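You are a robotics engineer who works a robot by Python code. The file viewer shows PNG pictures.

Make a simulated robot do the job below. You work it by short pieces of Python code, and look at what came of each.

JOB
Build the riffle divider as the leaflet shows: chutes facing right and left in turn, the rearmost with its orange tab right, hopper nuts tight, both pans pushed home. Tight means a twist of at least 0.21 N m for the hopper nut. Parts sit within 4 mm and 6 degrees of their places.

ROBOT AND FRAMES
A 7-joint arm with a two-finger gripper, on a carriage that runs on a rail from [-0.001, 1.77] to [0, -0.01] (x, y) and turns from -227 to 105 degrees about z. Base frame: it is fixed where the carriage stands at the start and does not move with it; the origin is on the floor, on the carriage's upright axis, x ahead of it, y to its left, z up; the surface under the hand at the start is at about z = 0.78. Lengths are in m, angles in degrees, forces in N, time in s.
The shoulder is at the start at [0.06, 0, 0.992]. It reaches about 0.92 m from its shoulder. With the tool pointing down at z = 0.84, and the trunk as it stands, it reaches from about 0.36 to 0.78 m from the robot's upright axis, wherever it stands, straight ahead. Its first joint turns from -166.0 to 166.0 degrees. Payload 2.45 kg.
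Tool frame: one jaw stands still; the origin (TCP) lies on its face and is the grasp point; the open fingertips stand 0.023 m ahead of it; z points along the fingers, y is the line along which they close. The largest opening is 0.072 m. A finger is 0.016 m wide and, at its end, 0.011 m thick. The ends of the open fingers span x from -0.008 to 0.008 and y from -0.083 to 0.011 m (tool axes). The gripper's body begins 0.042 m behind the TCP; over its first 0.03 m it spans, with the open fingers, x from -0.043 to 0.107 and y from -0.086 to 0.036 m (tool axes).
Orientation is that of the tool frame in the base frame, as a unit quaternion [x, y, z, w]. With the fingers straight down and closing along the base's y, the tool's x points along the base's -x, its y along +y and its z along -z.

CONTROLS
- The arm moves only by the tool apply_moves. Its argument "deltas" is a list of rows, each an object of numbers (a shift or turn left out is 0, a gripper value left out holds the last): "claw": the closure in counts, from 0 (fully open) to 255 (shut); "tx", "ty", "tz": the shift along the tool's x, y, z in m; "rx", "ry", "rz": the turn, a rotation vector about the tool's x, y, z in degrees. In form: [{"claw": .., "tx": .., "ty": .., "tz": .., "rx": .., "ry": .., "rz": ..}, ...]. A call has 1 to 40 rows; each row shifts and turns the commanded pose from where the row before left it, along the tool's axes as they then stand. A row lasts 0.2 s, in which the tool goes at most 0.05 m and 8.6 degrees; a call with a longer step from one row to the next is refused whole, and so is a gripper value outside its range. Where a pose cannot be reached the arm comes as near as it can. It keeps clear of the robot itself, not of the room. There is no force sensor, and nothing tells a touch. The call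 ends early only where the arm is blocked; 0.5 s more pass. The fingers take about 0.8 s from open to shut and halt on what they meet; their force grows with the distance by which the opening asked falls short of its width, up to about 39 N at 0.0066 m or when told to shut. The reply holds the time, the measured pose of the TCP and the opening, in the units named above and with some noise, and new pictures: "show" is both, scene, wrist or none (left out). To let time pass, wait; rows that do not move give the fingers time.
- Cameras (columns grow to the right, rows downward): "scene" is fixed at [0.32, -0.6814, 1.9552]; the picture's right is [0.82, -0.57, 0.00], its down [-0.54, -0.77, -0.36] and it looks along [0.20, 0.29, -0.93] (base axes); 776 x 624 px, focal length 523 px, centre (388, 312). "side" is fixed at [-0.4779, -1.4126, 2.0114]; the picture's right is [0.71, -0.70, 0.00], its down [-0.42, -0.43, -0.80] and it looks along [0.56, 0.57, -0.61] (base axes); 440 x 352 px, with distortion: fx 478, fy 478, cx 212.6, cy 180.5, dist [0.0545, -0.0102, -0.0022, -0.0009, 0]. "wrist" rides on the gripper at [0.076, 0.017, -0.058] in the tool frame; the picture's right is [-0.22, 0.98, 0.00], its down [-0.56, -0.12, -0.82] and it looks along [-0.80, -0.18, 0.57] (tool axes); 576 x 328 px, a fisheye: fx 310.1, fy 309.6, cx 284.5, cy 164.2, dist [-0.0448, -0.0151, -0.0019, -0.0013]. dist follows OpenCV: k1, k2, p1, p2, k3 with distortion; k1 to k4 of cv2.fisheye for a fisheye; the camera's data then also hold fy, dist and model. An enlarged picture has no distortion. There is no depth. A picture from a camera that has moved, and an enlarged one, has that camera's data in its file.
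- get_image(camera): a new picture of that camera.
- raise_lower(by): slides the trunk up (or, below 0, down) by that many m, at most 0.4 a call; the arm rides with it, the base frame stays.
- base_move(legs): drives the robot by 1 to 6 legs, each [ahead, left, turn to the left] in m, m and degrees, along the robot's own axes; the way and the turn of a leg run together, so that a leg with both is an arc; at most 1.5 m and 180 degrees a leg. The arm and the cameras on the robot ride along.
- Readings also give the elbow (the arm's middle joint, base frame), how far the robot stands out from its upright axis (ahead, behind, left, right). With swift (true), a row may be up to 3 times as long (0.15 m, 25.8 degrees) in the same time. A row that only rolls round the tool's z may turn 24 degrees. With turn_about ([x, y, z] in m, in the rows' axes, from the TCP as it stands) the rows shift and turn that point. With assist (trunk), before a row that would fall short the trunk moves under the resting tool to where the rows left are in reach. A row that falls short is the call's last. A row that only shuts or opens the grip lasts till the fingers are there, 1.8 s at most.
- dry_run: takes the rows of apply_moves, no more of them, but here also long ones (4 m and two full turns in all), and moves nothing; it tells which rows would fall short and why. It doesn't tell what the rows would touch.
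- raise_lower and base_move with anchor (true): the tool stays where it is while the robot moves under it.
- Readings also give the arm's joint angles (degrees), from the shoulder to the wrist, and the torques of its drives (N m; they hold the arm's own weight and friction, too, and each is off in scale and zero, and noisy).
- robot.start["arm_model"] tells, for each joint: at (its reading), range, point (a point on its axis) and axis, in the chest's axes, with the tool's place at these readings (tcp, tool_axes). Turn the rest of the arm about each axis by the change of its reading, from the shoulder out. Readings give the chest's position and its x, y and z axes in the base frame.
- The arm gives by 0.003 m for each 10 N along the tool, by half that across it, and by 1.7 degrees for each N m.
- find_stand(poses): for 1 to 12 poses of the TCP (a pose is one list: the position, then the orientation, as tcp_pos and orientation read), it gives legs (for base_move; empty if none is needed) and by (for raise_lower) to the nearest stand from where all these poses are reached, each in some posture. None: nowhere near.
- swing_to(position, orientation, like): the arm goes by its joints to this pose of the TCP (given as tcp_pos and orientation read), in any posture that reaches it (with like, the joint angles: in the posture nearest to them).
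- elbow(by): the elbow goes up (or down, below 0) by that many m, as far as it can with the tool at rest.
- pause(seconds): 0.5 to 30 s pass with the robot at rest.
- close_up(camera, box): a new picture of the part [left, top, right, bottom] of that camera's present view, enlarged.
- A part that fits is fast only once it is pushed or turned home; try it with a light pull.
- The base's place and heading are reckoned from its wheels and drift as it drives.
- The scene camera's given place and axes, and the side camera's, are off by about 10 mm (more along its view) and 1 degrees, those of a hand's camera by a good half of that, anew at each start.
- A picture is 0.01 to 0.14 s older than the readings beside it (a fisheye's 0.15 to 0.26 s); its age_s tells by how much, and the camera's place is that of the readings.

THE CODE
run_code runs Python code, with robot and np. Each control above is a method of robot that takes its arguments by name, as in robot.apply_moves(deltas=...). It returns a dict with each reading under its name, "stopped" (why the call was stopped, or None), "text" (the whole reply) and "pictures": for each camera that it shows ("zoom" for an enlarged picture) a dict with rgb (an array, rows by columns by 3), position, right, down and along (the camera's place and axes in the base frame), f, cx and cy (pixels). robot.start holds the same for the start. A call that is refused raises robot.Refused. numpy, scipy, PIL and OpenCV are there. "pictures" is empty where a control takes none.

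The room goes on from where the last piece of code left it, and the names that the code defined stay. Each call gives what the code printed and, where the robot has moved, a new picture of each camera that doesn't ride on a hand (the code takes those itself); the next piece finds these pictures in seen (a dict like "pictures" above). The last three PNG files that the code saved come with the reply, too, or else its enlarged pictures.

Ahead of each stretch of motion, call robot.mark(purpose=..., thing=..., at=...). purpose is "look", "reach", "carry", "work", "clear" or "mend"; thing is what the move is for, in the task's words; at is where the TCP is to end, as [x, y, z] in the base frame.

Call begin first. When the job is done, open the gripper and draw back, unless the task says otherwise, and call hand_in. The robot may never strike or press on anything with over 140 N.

Request:
begin()

```text
The code runs in /workdir/runs/start0.
time: 0.0
tcp_pos: [0.4386, -0.0217, 1.1535]
orientation: [0.0, 1.0, 0.0, 0.0]
grip_width: 0.0718
joint angles: [-4.4, 2.9, -8.1, 104.5, -24.7, 86.2, -29.0]
joint torques: [-0.3, -11.43, 0.33, -5.97, -0.1, 0.0, -0.09]
elbow: [0.1204, -0.0023, 1.398]
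trunk travel left (down, up): [-0.475, 0.115]
robot x, y, heading: [0.0007, 0.0038, -0.2]
stands out: [0.5, 0.228, 1.98, 0.221]
chest position: [-0.0004, 0.0002, 0.9923]
chest axes: [[1.0, 0.0, 0.0], [0.0, 1.0, 0.0], [0.0, 0.0, 1.0]]
at 0 s; pictures: scene, side
```

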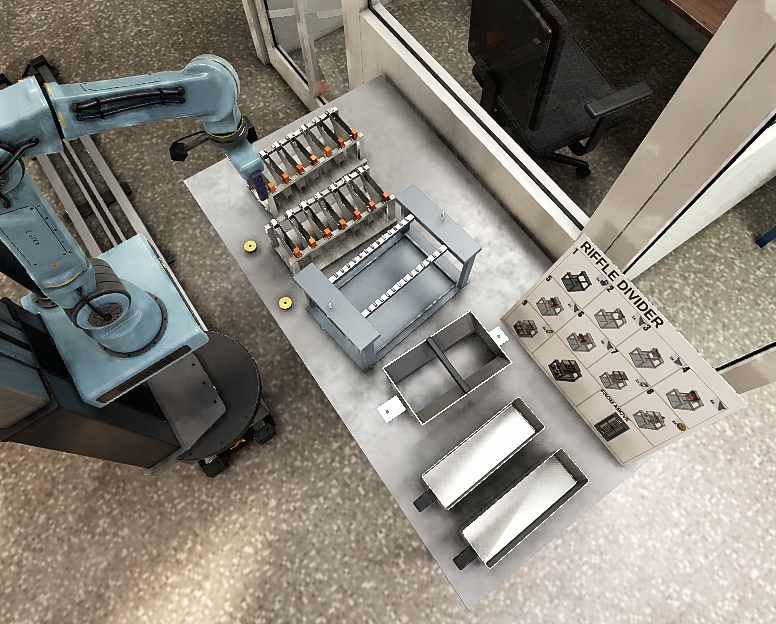

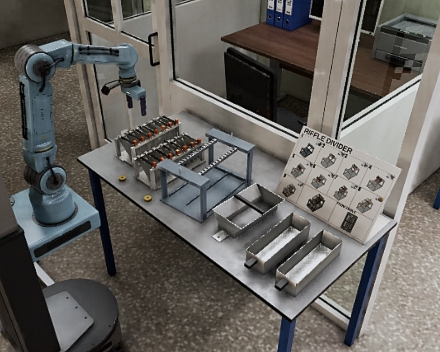

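```python
from PIL import Image
import cv2, json
print(robot.start.keys())
print({k:v for k,v in robot.start.items() if k not in('pictures','text')})
def cu(cam,box,name):
    r=robot.close_up(camera=cam,box=box)
    p=r['pictures']['zoom']
    Image.fromarray(p['rgb']).save(name+'.png')
    print(name,p['rgb'].shape,{k:v for k,v in p.items() if k!='rgb'})
    return p
z1=cu('scene',[495,230,755,470],'leaf')
z2=cu('scene',[230,90,420,280],'racks')
z3=cu('scene',[280,170,500,390],'frame')
```

```text
dict_keys(['stopped', 'text', 'time', 'tcp_pos', 'orientation', 'grip_width', 'joint angles', 'joint torques', 'elbow', 'trunk travel left (down, up)', 'robot x, y, heading', 'stands out', 'chest position', 'chest axes', 'pictures', 'arm_model'])
{'stopped': None, 'time': 0.0, 'tcp_pos': [0.4386, -0.0217, 1.1535], 'orientation': [0.0, 1.0, 0.0, 0.0], 'grip_width': 0.0718, 'joint angles': [-4.4, 2.9, -8.1, 104.5, -24.7, 86.2, -29.0], 'joint torques': [-0.3, -11.43, 0.33, -5.97, -0.1, 0.0, -0.09], 'elbow': [0.1204, -0.0023, 1.398], 'trunk travel left (down, up)': [-0.475, 0.115], 'robot x, y, heading': [0.0007, 0.0038, -0.2], 'stands out': [0.5, 0.228, 1.98, 0.221], 'chest position': [-0.0004, 0.0002, 0.9923], 'chest axes': [[1.0, 0.0, 0.0], [0.0, 1.0, 0.0], [0.0, 0.0, 1.0]], 'arm_model': {'at': [-4.37, 2.92, -8.11, 104.52, -24.67, 86.24, -28.96], 'range': [[-164.0, 164.0], [-84.0, 118.0], [-147.0, 147.0], [2.0, 147.0], [-164.0, 164.0], [-164.0, 164.0], [-172.0, 172.0]], 'point': [[0.06, 0.0, -0.1684], [0.06, 0.0, 0.0], [0.0662, 0.0005, 0.1216], [0.1188, -0.0009, 0.4034], [0.2289, -0.0081, 0.4089], [0.4388, -0.0222, 0.343], [0.4388, -0.0222, 0.273]], 'axis': [[0.0, 0.0, -1.0], [-0.0762, 0.9971, 0.0], [0.0508, 0.0039, 0.9987], [0.0651, 0.9979, -0.0072], [0.952, -0.0642, -0.2992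], [0.4193, 0.7577, -0.5002], [0.0001, 0.0, -1.0]], 'slides': [False, False, False, False, False, False, False], 'tcp': [0.4388, -0.0222, 0.1614], 'tool_axes': [[-1.0, -0.0001, -0.0001], [-0.0001, 1.0, 0.0], [0.0001, 0.0, -1.0]]}}
leaf (624, 776, 3) {'position': array([ 0.32  , -0.6814,  1.9552]), 'right': array([ 0.8195, -0.5731,  0.    ]), 'down': array([-0.5356, -0.7658, -0.3558]), 'along': array([ 0.2039,  0.2916, -0.9345]), 'f': 1359.3, 'cx': -228.2, 'cy': 213.2, 'age_s': 0.028}
racks (624, 776, 3) {'position': array([ 0.32  , -0.6814,  1.9552]), 'right': array([ 0.8195, -0.5731,  0.    ]), 'down': array([-0.5356, -0.7658, -0.3558]), 'along': array([ 0.2039,  0.2916, -0.9345]), 'f': 1717.1, 'cx': 594.9, 'cy': 729.1, 'age_s': 0.028}
frame (624, 776, 3) {'position': array([ 0.32  , -0.6814,  1.9552]), 'right': array([ 0.8195, -0.5731,  0.    ]), 'down': array([-0.5356, -0.7658, -0.3558]), 'along': array([ 0.2039,  0.2916, -0.9345]), 'f': 1482.9, 'cx': 382.3, 'cy': 402.8, 'age_s': 0.028}
at 0 s; pictures: leaf.png, racks.png, frame.png
```

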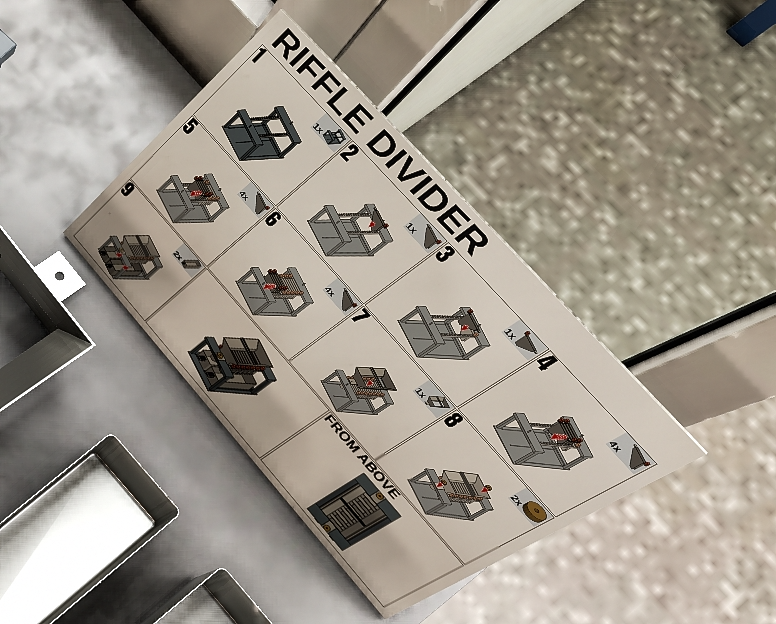

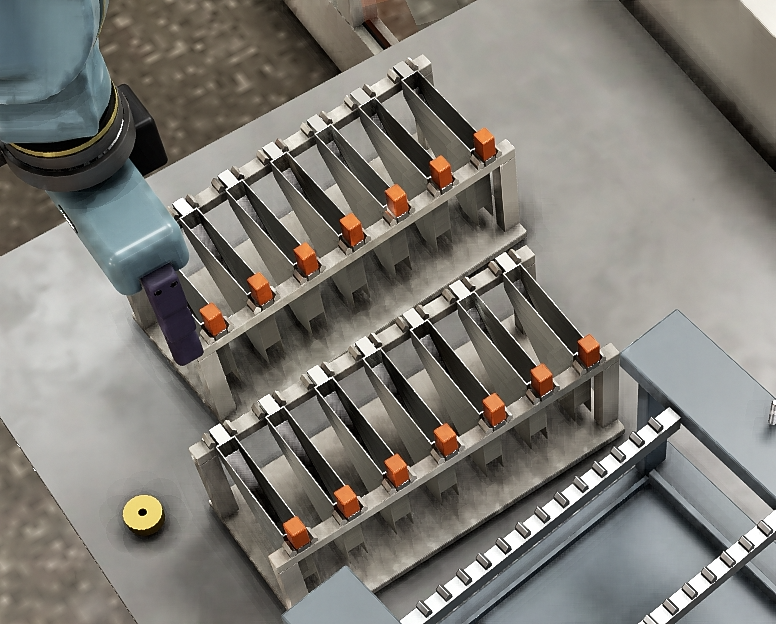

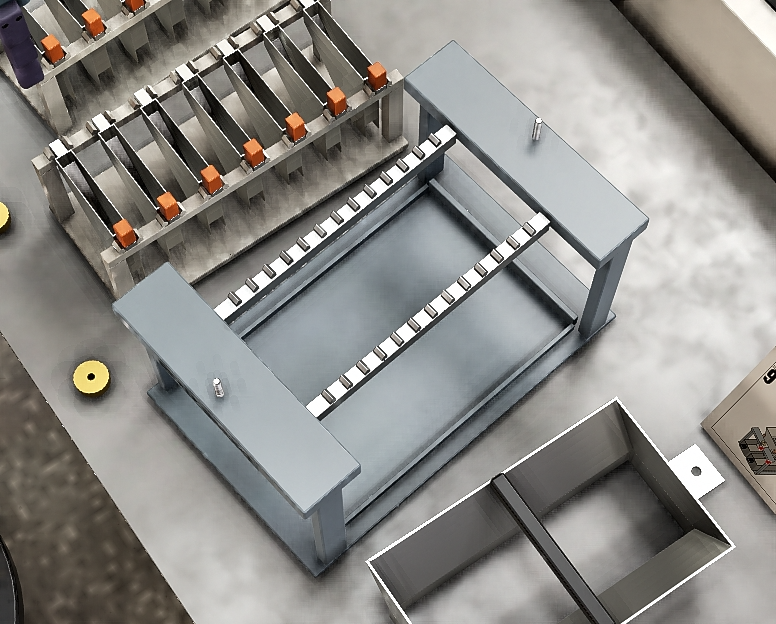

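```python
def cu(cam,box,name=None):
    r=robot.close_up(camera=cam,box=box)
    p=r['pictures']['zoom']
    if name: Image.fromarray(p['rgb']).save(name+'.png')
    return p
S0=robot.start['pictures']['scene']
print({k:v for k,v in S0.items() if k!='rgb'})
print({k:v for k,v in robot.start['pictures']['side'].items() if k!='rgb'})
# mosaic at 6x of the leaflet, rectified
def mosaic(cam,box,scale=6,base=None):
    l,t,r,b=box
    W=int((r-l)*scale);H=int((b-t)*scale)
    out=np.zeros((H,W,3),np.uint8)
    w0,h0=(776,624) if cam=='scene' else (440,352)
    f0=523 if cam=='scene' else 478
    cx0,cy0=(388,312) if cam=='scene' else (212.6,180.5)
    tw,th=w0/scale,h0/scale
    y=t
    while y<b:
        x=l
        while x<r:
            xx=min(x,w0-tw-0.01);yy=min(y,h0-th-0.01)
            p=cu(cam,[xx,yy,xx+tw,yy+th])
            s=p['f']/f0
            # zoom px u = s*(u0-cx0)+cx ; out px U=(u0-l)*scale
            A=np.array([[scale/s,0,(cx0-l-p['cx']/s)*scale],[0,scale/s,(cy0-t-p['cy']/s)*scale]])
            im=cv2.warpAffine(p['rgb'],A,(W,H),flags=cv2.INTER_LINEAR)
            m=cv2.warpAffine(np.ones(p['rgb'].shape[:2],np.uint8)*255,A,(W,H))>254
            out[m]=im[m]
            x+=tw-4
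        y+=th-4
    return out
LM=mosaic('scene',[495,225,755,475])
# corners of leaflet in the 'leaf' zoom px
def z2o(p,uv): 
    s=p['f']/523; return np.array([(uv[0]-p['cx'])/s+388,(uv[1]-p['cy'])/s+312])
cs=[z2o(z1,c) for c in [(279,7),(707,455),(385,615),(65,232)]]
src=np.float32([(c-[495,225])*6 for c in cs])
Wd,Hd=1800,1300
M=cv2.getPerspectiveTransform(src,np.float32([[0,0],[Wd,0],[Wd,Hd],[0,Hd]]))
LR=cv2.warpPerspective(LM,M,(Wd,Hd),flags=cv2.INTER_CUBIC)
Image.fromarray(LR).save('leafrect.png')
Image.fromarray(LR[100:900,:1000]).save('leafa.png')
Image.fromarray(LR[100:900,850:]).save('leafb.png')
```

```text
{'position': array([ 0.32  , -0.6814,  1.9552]), 'right': array([ 0.8195, -0.5731,  0.    ]), 'down': array([-0.5356, -0.7658, -0.3558]), 'along': array([ 0.2039,  0.2916, -0.9345]), 'f': 522.8, 'cx': 388.0, 'cy': 312.0, 'age_s': 0.028}
{'position': array([-0.4779, -1.4126,  2.0114]), 'right': array([ 0.7137, -0.7004,  0.    ]), 'down': array([-0.4247, -0.4327, -0.7952]), 'along': array([ 0.557 ,  0.5676, -0.6063]), 'f': 478.0, 'cx': 212.6, 'cy': 180.5, 'fy': 478.0, 'dist': array([ 0.0545, -0.0102, -0.0022, -0.0009,  0.    ]), 'model': 'radial', 'age_s': 0.039}
at 0 s; pictures: leafrect.png, leafa.png, leafb.png
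```

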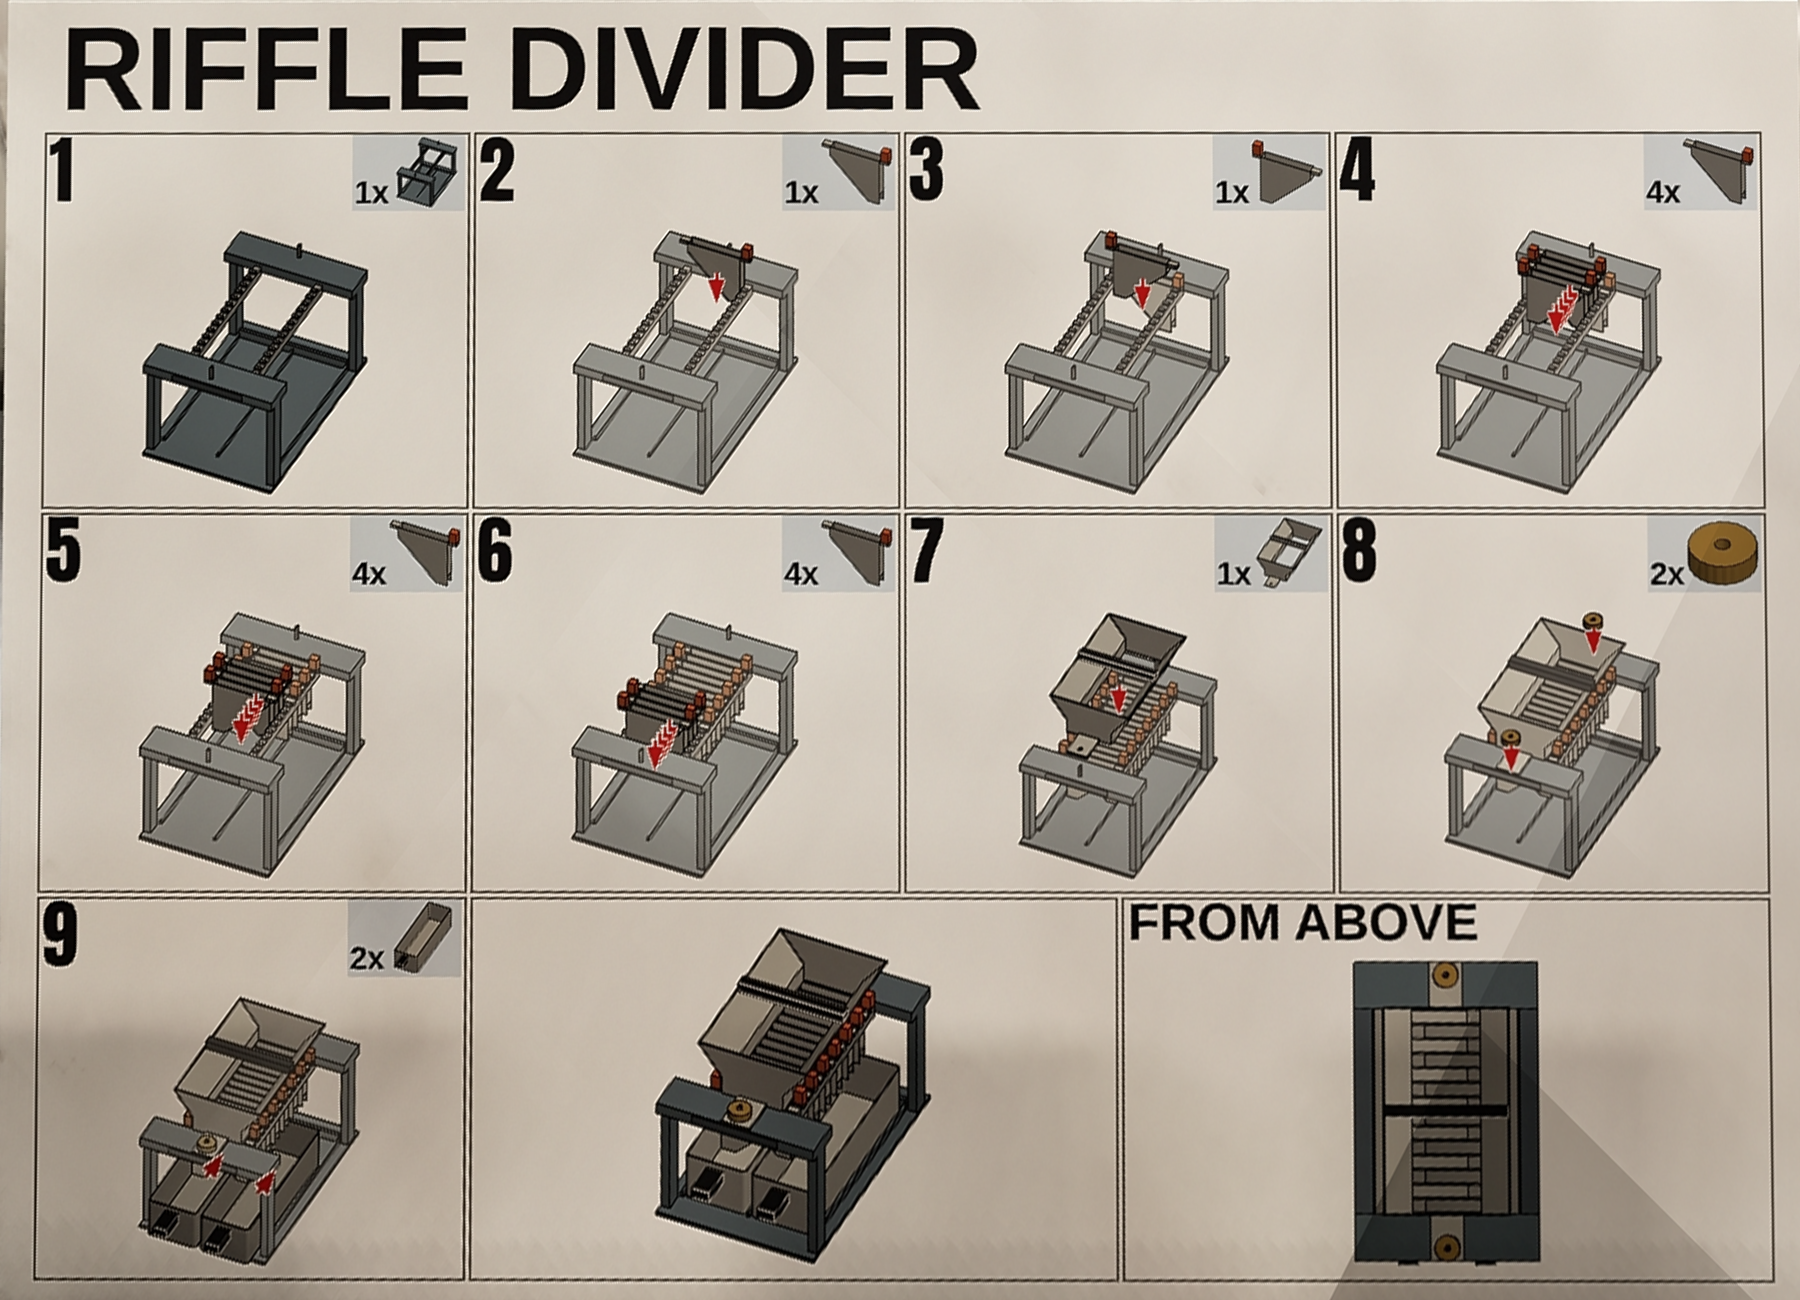

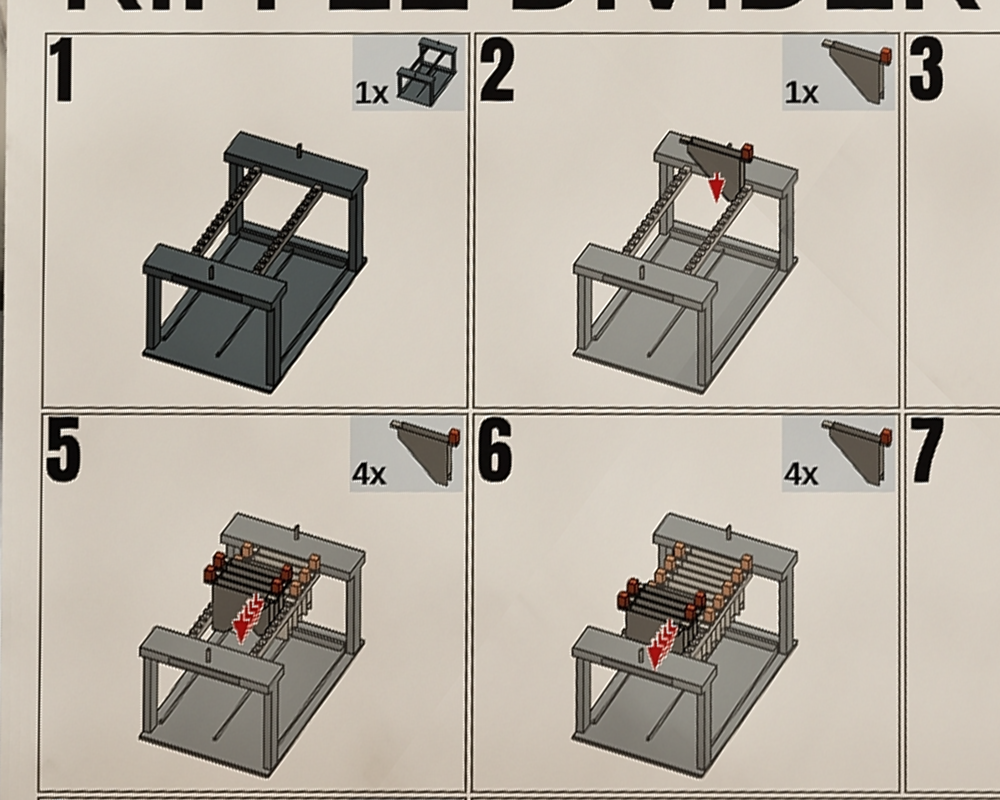

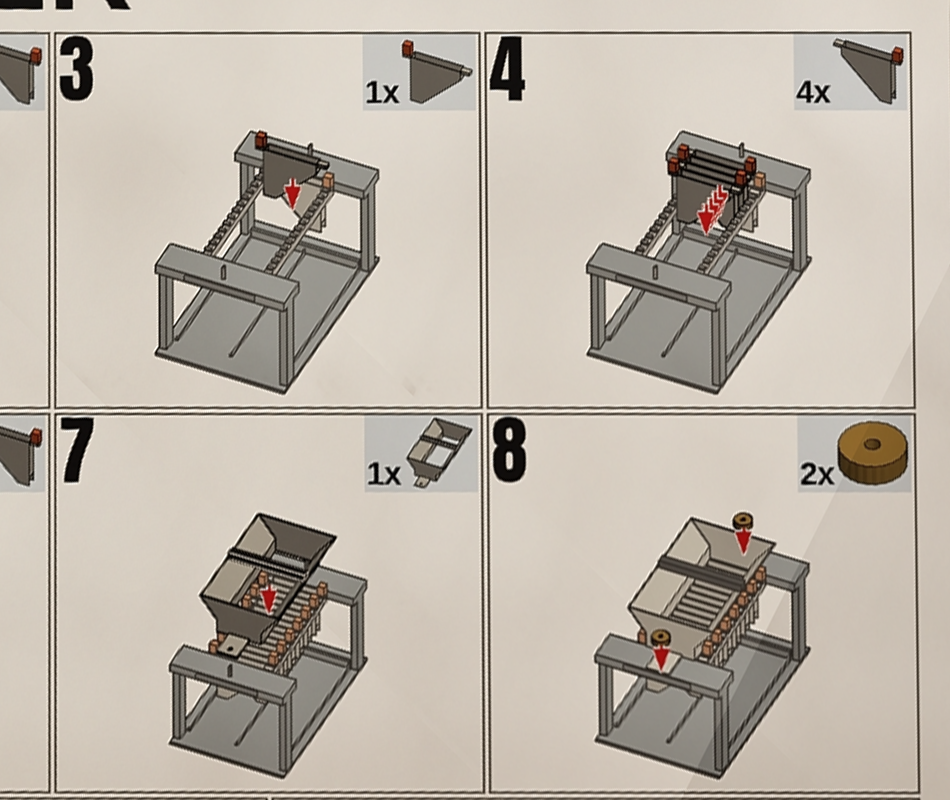

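```python
import time,datetime
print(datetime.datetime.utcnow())
MS=mosaic('scene',[170,60,640,620])
cv2.imwrite('MS.jpg',MS[:,:,::-1],[cv2.IMWRITE_JPEG_QUALITY,97])
def crop(M,box0,box,name,scale=6,zoom=1,grid=True):
    l,t,r,b=box
    im=M[int((t-box0[1])*scale):int((b-box0[1])*scale),int((l-box0[0])*scale):int((r-box0[0])*scale)]
    if zoom!=1: im=cv2.resize(im,None,fx=zoom,fy=zoom,interpolation=cv2.INTER_CUBIC)
    Image.fromarray(im).save(name+'.png')
crop(MS,[170,60],[235,95,415,285],'a')
crop(MS,[170,60],[280,175,490,385],'b')
crop(MS,[170,60],[370,300,600,585],'c')
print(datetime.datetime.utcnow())
```

```text
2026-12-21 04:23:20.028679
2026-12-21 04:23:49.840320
at 0 s; pictures: a.png, b.png, c.png
```

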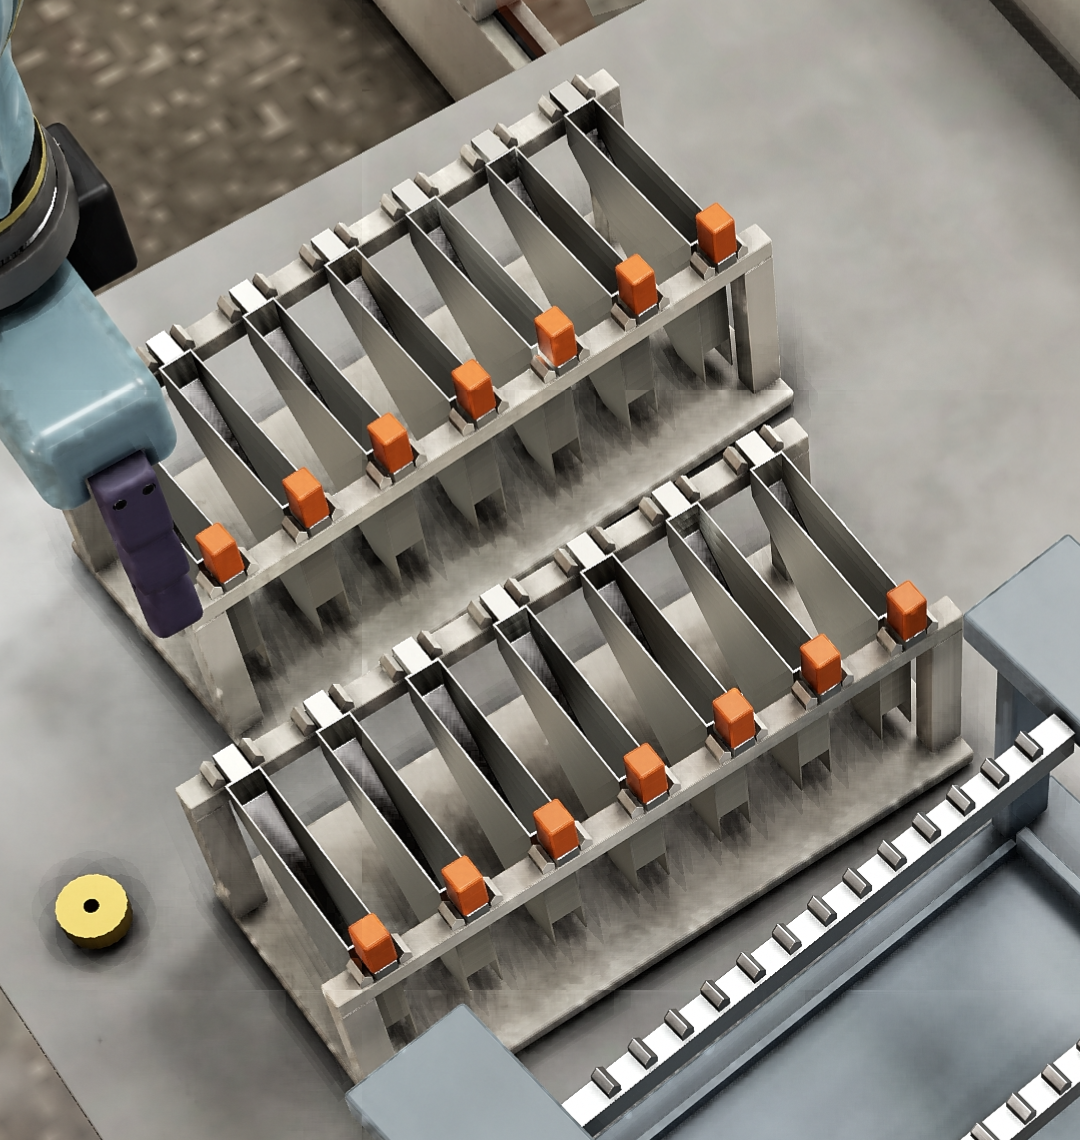

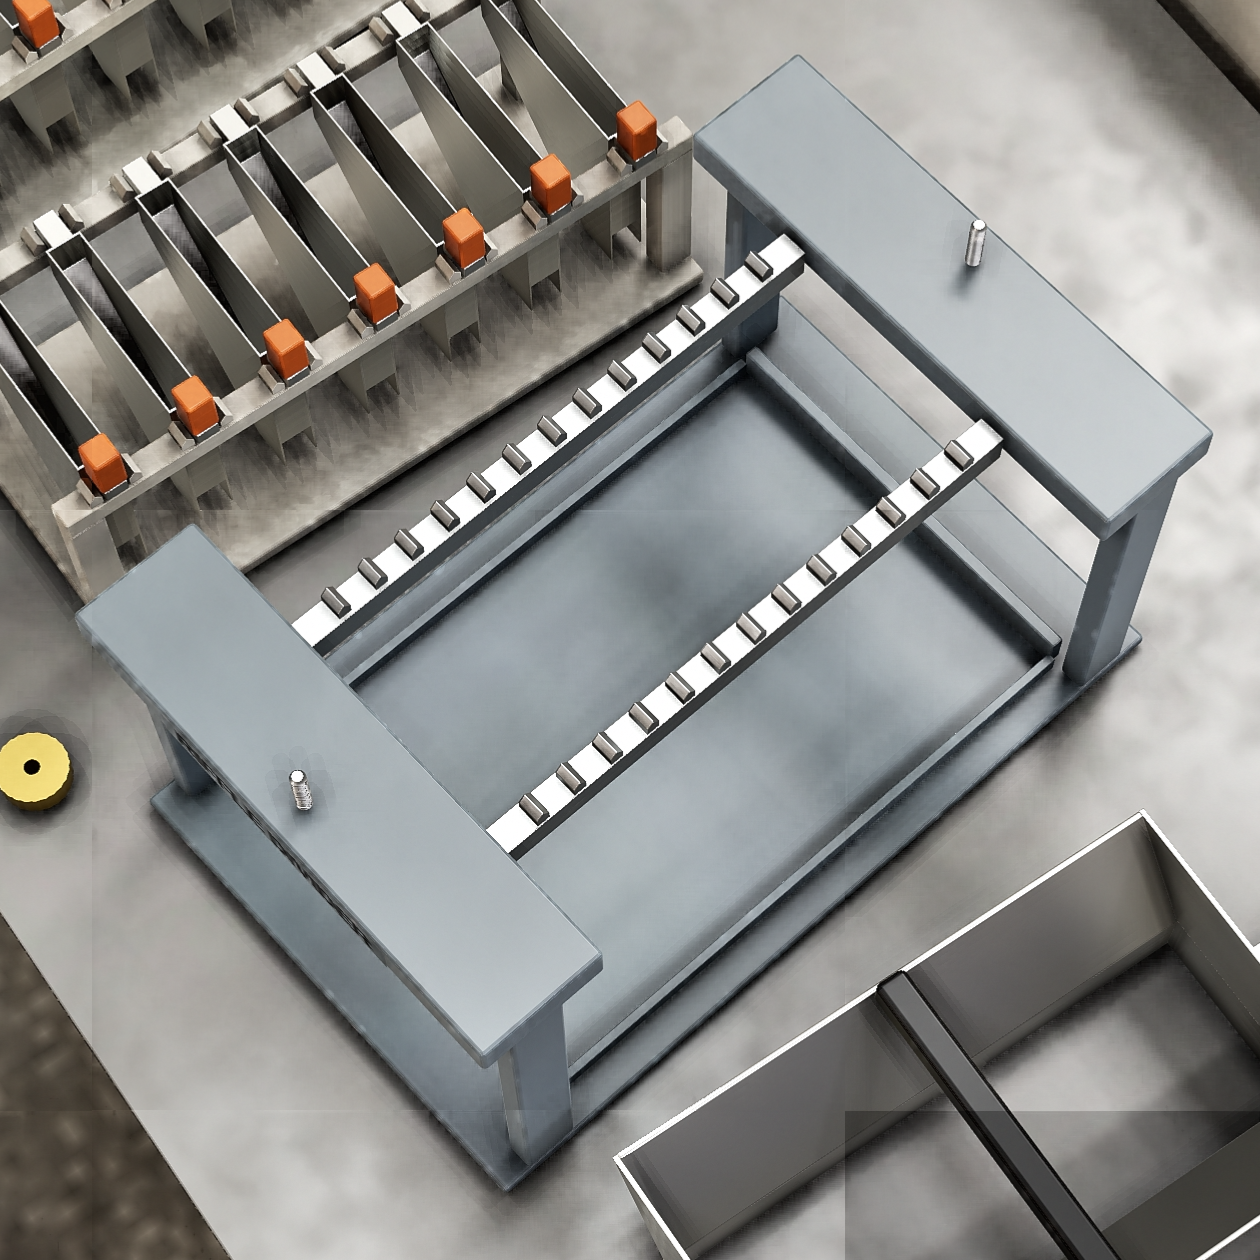

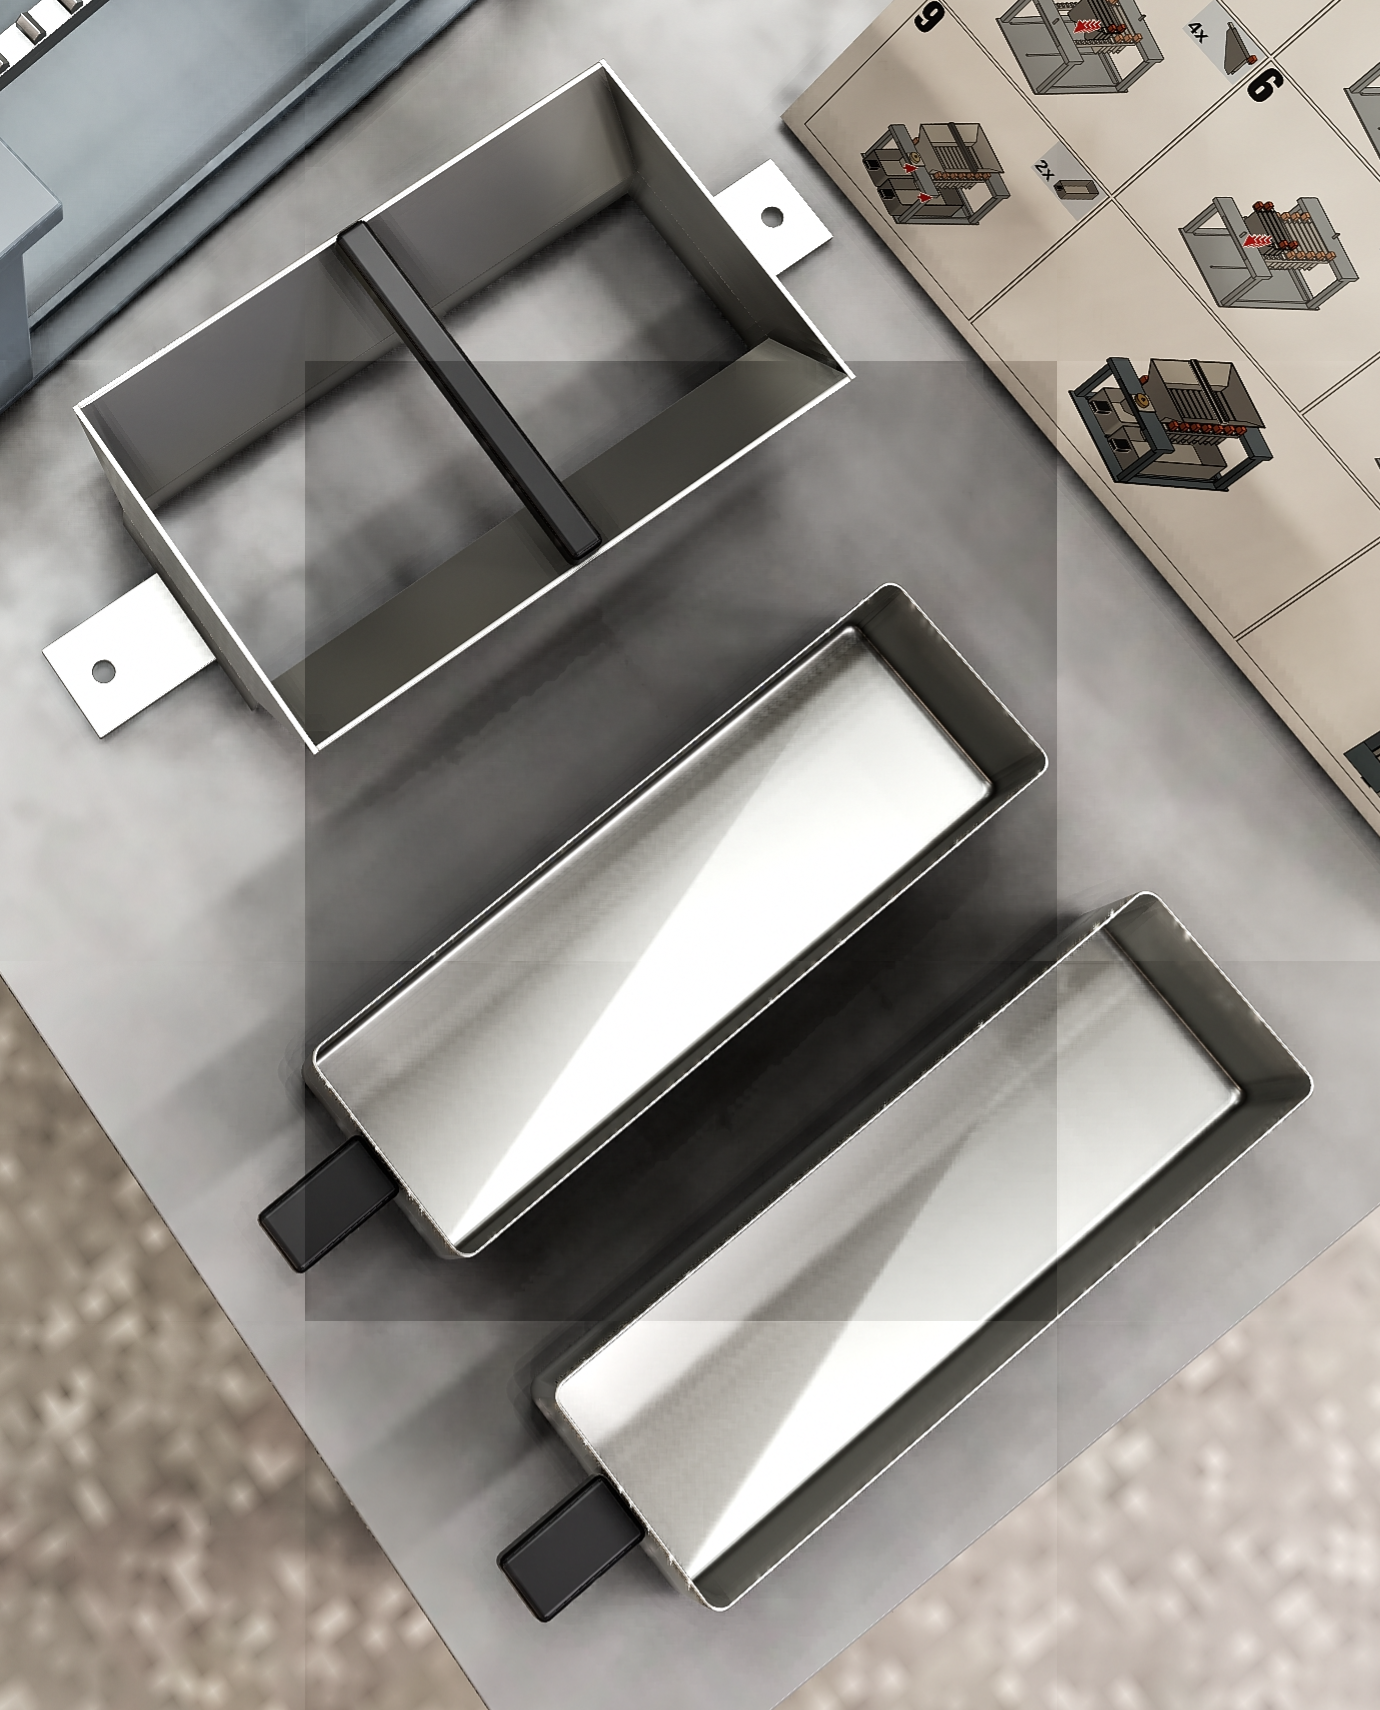

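```python
r=robot.get_image(camera='wrist'); W0=r['pictures']['wrist']; print({k:v for k,v in W0.items() if k!='rgb'})
Image.fromarray(cv2.resize(W0['rgb'],None,fx=2,fy=2,interpolation=cv2.INTER_CUBIC)).save('a.png')
p=cu('side',[105,80,260,204]); print({k:v for k,v in p.items() if k!='rgb'},p['rgb'].shape)
def mosaic2(cam,box,scale=6):
    # returns undistorted mosaic + pinhole camera dict
    l,t,r,b=box
    w0,h0={'scene':(776,624),'side':(440,352),'wrist':(576,328)}[cam]
    tw,th=w0/scale,h0/scale
    tiles=[]
    ys=np.linspace(t,max(t,b-th),int(np.ceil((b-t-th)/(th*0.9)))+1) if b-t>th else [t]
    xs=np.linspace(l,max(l,r-tw),int(np.ceil((r-l-tw)/(tw*0.9)))+1) if r-l>tw else [l]
    for y in ys:
        for x in xs:
            tiles.append(cu(cam,[float(x),float(y),float(x+tw),float(y+th)]))
    return tiles
def Rcam(p): return np.array([p['right'],p['down'],p['along']])
def Kof(p): return np.array([[p['f'],0,p['cx']],[0,p.get('fy',p['f']),p['cy']],[0,0,1]])
def stitch(tiles,ref,f,box):
    # box in normalised pinhole px of ref orientation at focal f (origin on axis)
    l,t,r,b=box;W=int(r-l);H=int(b-t)
    K=np.array([[f,0,-l],[0,f,-t],[0,0,1]])
    out=np.zeros((H,W,3),np.uint8)
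    for p in tiles:
        Hm=K@Rcam(ref)@np.linalg.inv(Rcam(p))@np.linalg.inv(Kof(p))
        im=cv2.warpPerspective(p['rgb'],Hm,(W,H))
        m=cv2.warpPerspective(np.full(p['rgb'].shape[:2],255,np.uint8),Hm,(W,H))>254
        out[m]=im[m]
    return dict(rgb=out,position=ref['position'],right=ref['right'],down=ref['down'],along=ref['along'],f=f,cx=-l,cy=-t)
tl=mosaic2('side',[105,80,350,300])
SD0=robot.start['pictures']['side']
SM=stitch(tl,SD0,478*6,[(105-212.6)*6,(80-180.5)*6,(350-212.6)*6,(300-180.5)*6])
Image.fromarray(SM['rgb']).save('b.png')
print({k:v for k,v in tl[0].items() if k!='rgb'})
```

```text
{'position': array([ 0.3631, -0.0055,  1.2125]), 'right': array([ 0.2185,  0.9758, -0.    ]), 'down': array([ 0.5593, -0.1252,  0.8194]), 'along': array([ 0.7997, -0.179 , -0.5731]), 'f': 310.1, 'cx': 284.5, 'cy': 164.2, 'fy': 309.6, 'dist': array([-0.0448, -0.0151, -0.0019, -0.0013]), 'model': 'fisheye', 'age_s': 0.222}
{'position': array([-0.4779, -1.4126,  2.0114]), 'right': array([ 0.7137, -0.7004,  0.    ]), 'down': array([-0.4247, -0.4327, -0.7952]), 'along': array([ 0.557 ,  0.5676, -0.6063]), 'f': 1356.2, 'cx': 304.9, 'cy': 283.9, 'age_s': 0.039} (351, 440, 3)
{'position': array([-0.4779, -1.4126,  2.0114]), 'right': array([ 0.7137, -0.7004,  0.    ]), 'down': array([-0.4247, -0.4327, -0.7952]), 'along': array([ 0.557 ,  0.5676, -0.6063]), 'f': 2866.9, 'cx': 643.6, 'cy': 600.2, 'age_s': 0.039}
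at 0 s; pictures: a.png, b.png
```

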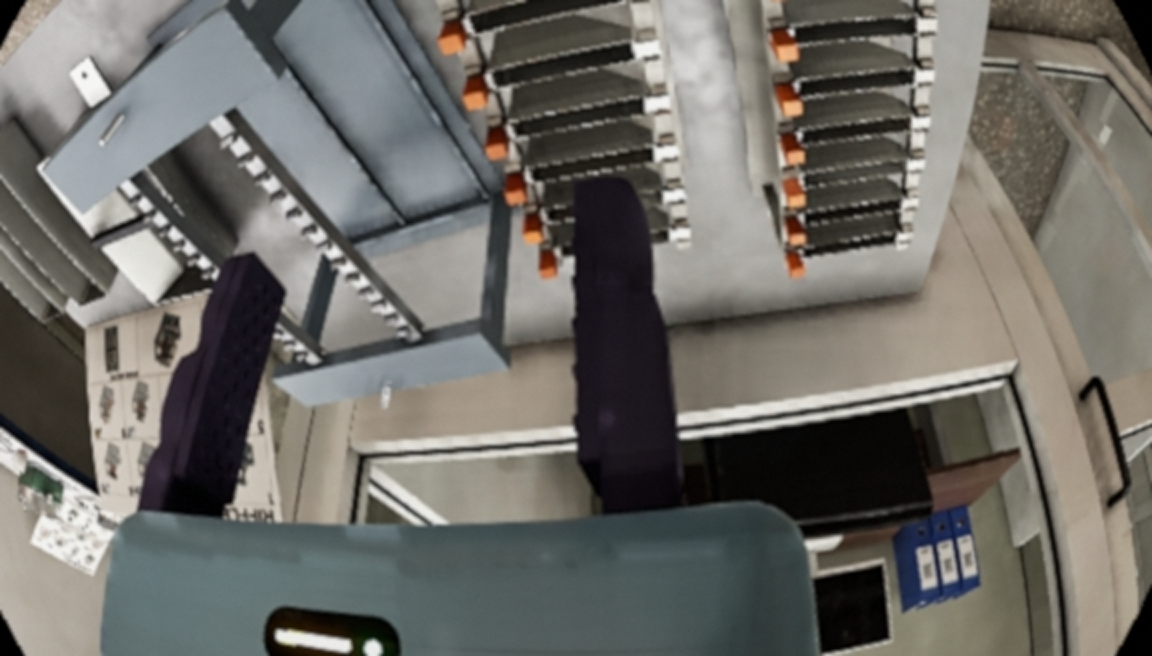

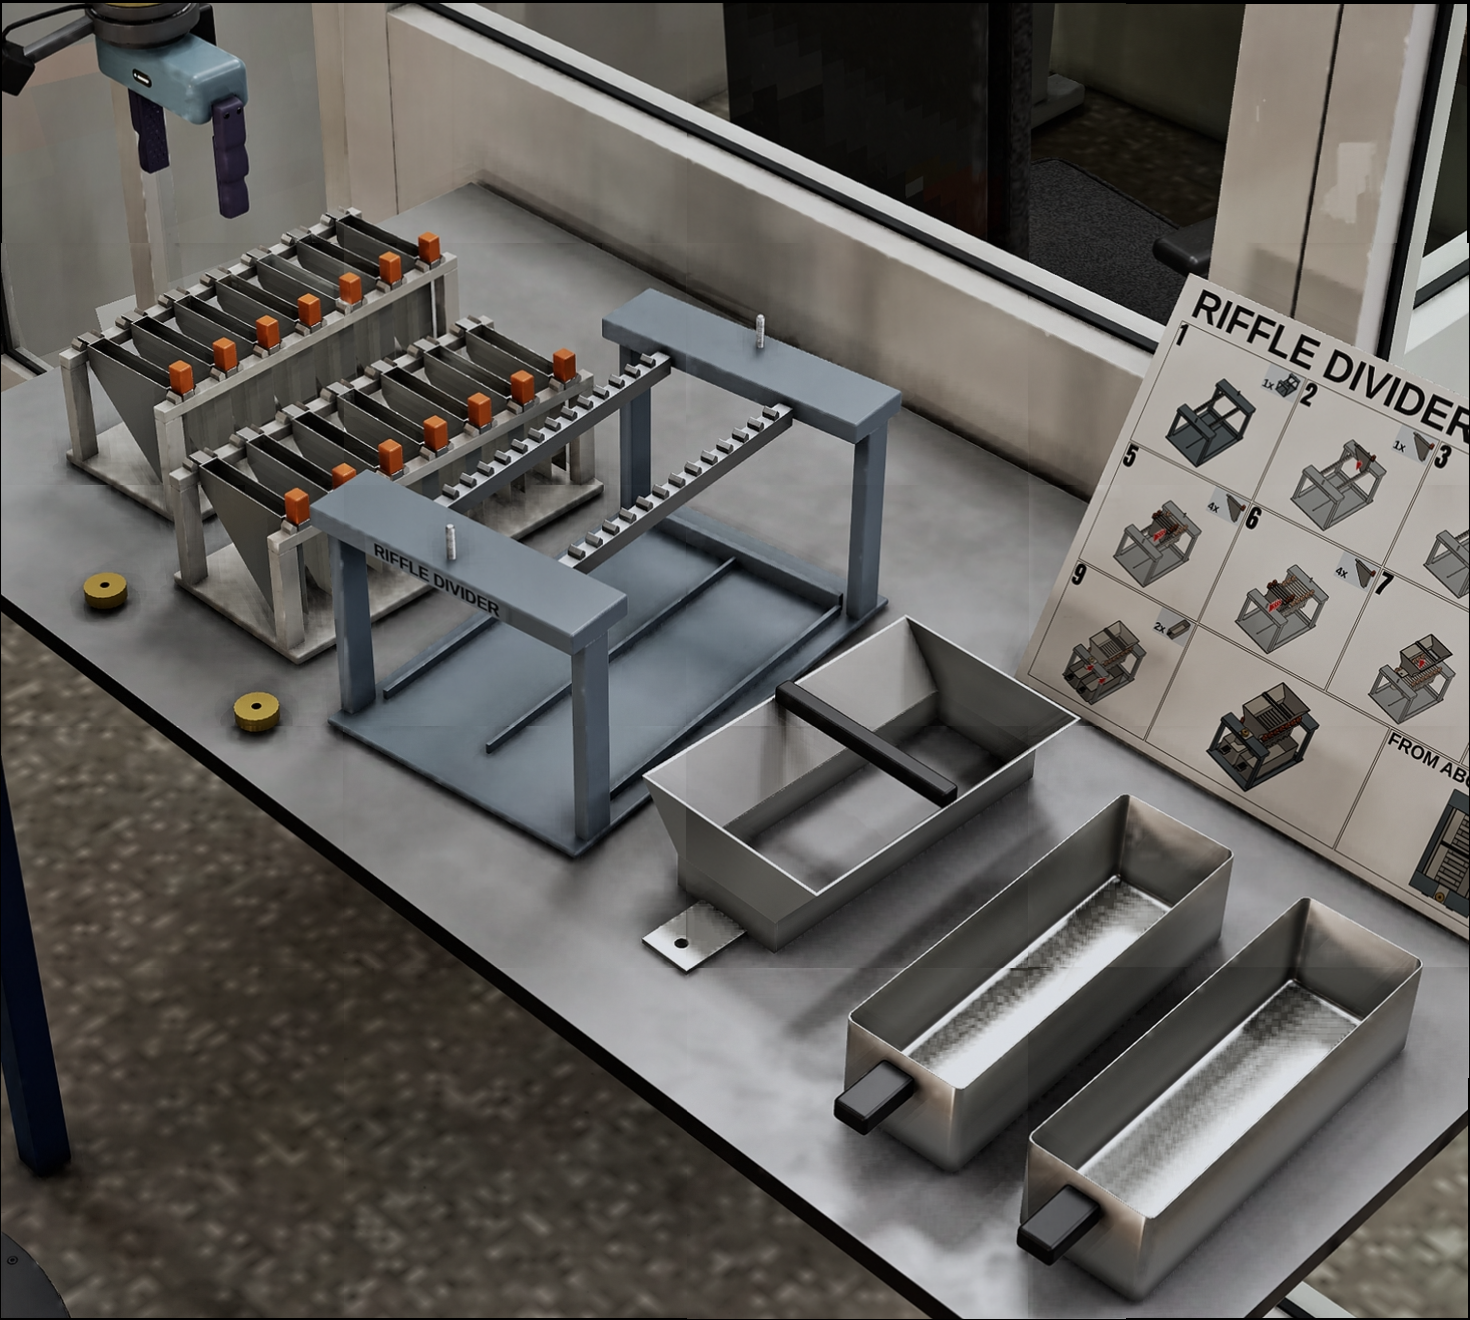

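```python
t0=time.time()
p=cu('wrist',[200,0,296,55],'a'); print({k:v for k,v in p.items() if k!='rgb'},p['rgb'].shape)
p=cu('wrist',[20,20,212,130],'b'); print({k:v for k,v in p.items() if k!='rgb'},p['rgb'].shape)
print(time.time()-t0)
```

```text
{'position': array([ 0.3631, -0.0055,  1.2125]), 'right': array([ 0.2185,  0.9758, -0.    ]), 'down': array([ 0.5593, -0.1252,  0.8194]), 'along': array([ 0.7997, -0.179 , -0.5731]), 'f': 1603.6, 'cx': 509.2, 'cy': 1080.9, 'age_s': 0.222} (576, 576, 3)
{'position': array([ 0.3631, -0.0055,  1.2125]), 'right': array([ 0.2185,  0.9758, -0.    ]), 'down': array([ 0.5593, -0.1252,  0.8194]), 'along': array([ 0.7997, -0.179 , -0.5731]), 'f': 450.5, 'cx': 683.9, 'cy': 500.1, 'age_s': 0.222} (576, 576, 3)
3.3167808055877686
at 0 s; pictures: a.png, b.png
```

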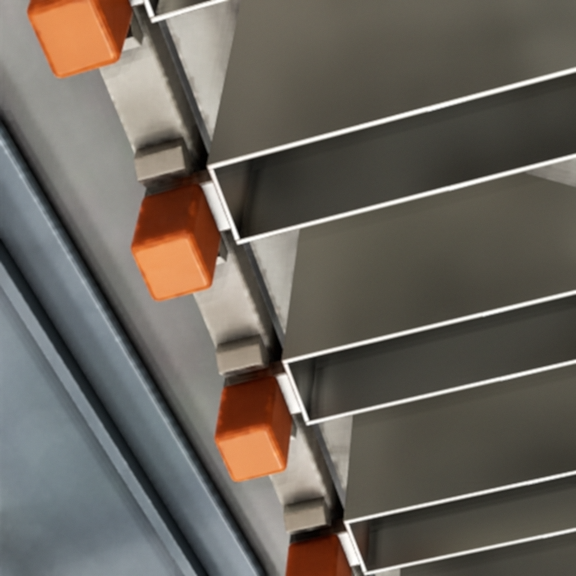

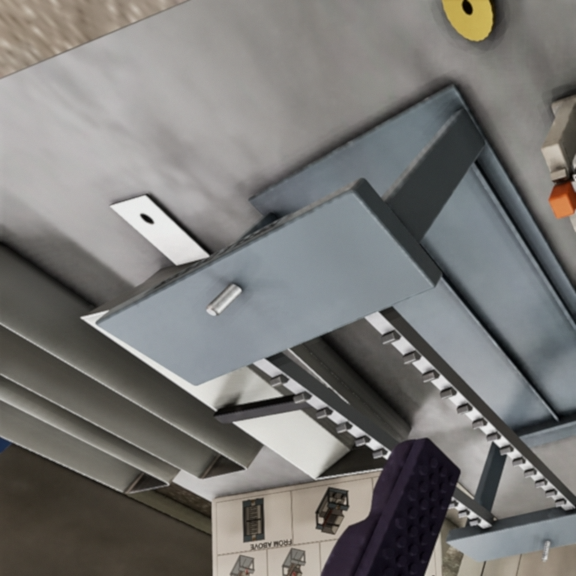

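```python
from scipy.spatial.transform import Rotation as Rot
from scipy.optimize import least_squares
import pickle
def wtiles(box,zoom=4.0):
    l,t,r,b=box; s=328/zoom*1.0
    xs=np.linspace(l,max(l,r-s),int(np.ceil(max(0,r-l-s)/(s*0.85)))+1)
    ys=np.linspace(t,max(t,b-s),int(np.ceil(max(0,b-t-s)/(s*0.85)))+1)
    out=[]
    for y in ys:
        for x in xs:
            try: out.append(cu('wrist',[float(x),float(y),float(min(576,x+s)),float(min(328,y+s))]))
            except robot.Refused as e: print('ref',x,y,e)
    return out
def virt(tiles,along,up,f,W,H):
    a=np.array(along,float);a/=np.linalg.norm(a)
    r=np.cross(a,np.array(up,float));r/=np.linalg.norm(r);d=np.cross(a,r)
    ref=dict(position=tiles[0]['position'],right=r,down=d,along=a)
    K=np.array([[f,0,W/2],[0,f,H/2],[0,0,1]])
    out=np.zeros((H,W,3),np.uint8)
    uu,vv=np.meshgrid(np.arange(W),np.arange(H))
    D=np.stack([(uu-W/2)/f,(vv-H/2)/f,np.ones_like(uu,float)],-1)@Rcam(ref)
    best=np.zeros((H,W))
    for p in tiles:
        c=D@np.linalg.inv(Rcam(p)); z=np.maximum(c[...,2],1e-6)
        u=(c[...,0]/z*p['f']+p['cx']).astype(np.float32);v=(c[...,1]/z*p['f']+p['cy']).astype(np.float32)
        h,w=p['rgb'].shape[:2]
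        sc=np.minimum(np.minimum(u,w-1-u),np.minimum(v,h-1-v))*(c[...,2]>0)
        m=sc>best
        if not m.any(): continue
        im=cv2.remap(p['rgb'],u,v,cv2.INTER_LINEAR)
        out[m]=im[m];best[m]=sc[m]
    return dict(rgb=out,f=f,cx=W/2,cy=H/2,**ref)
T0=wtiles([20,0,490,210],4)
print(len(T0))
V0=virt(T0,[0.5,-0.15,-0.85],[1,0,0],1100,1800,1200)
Image.fromarray(V0['rgb']).save('a.png')
```

```text
21
at 0 s; pictures: a.png
```

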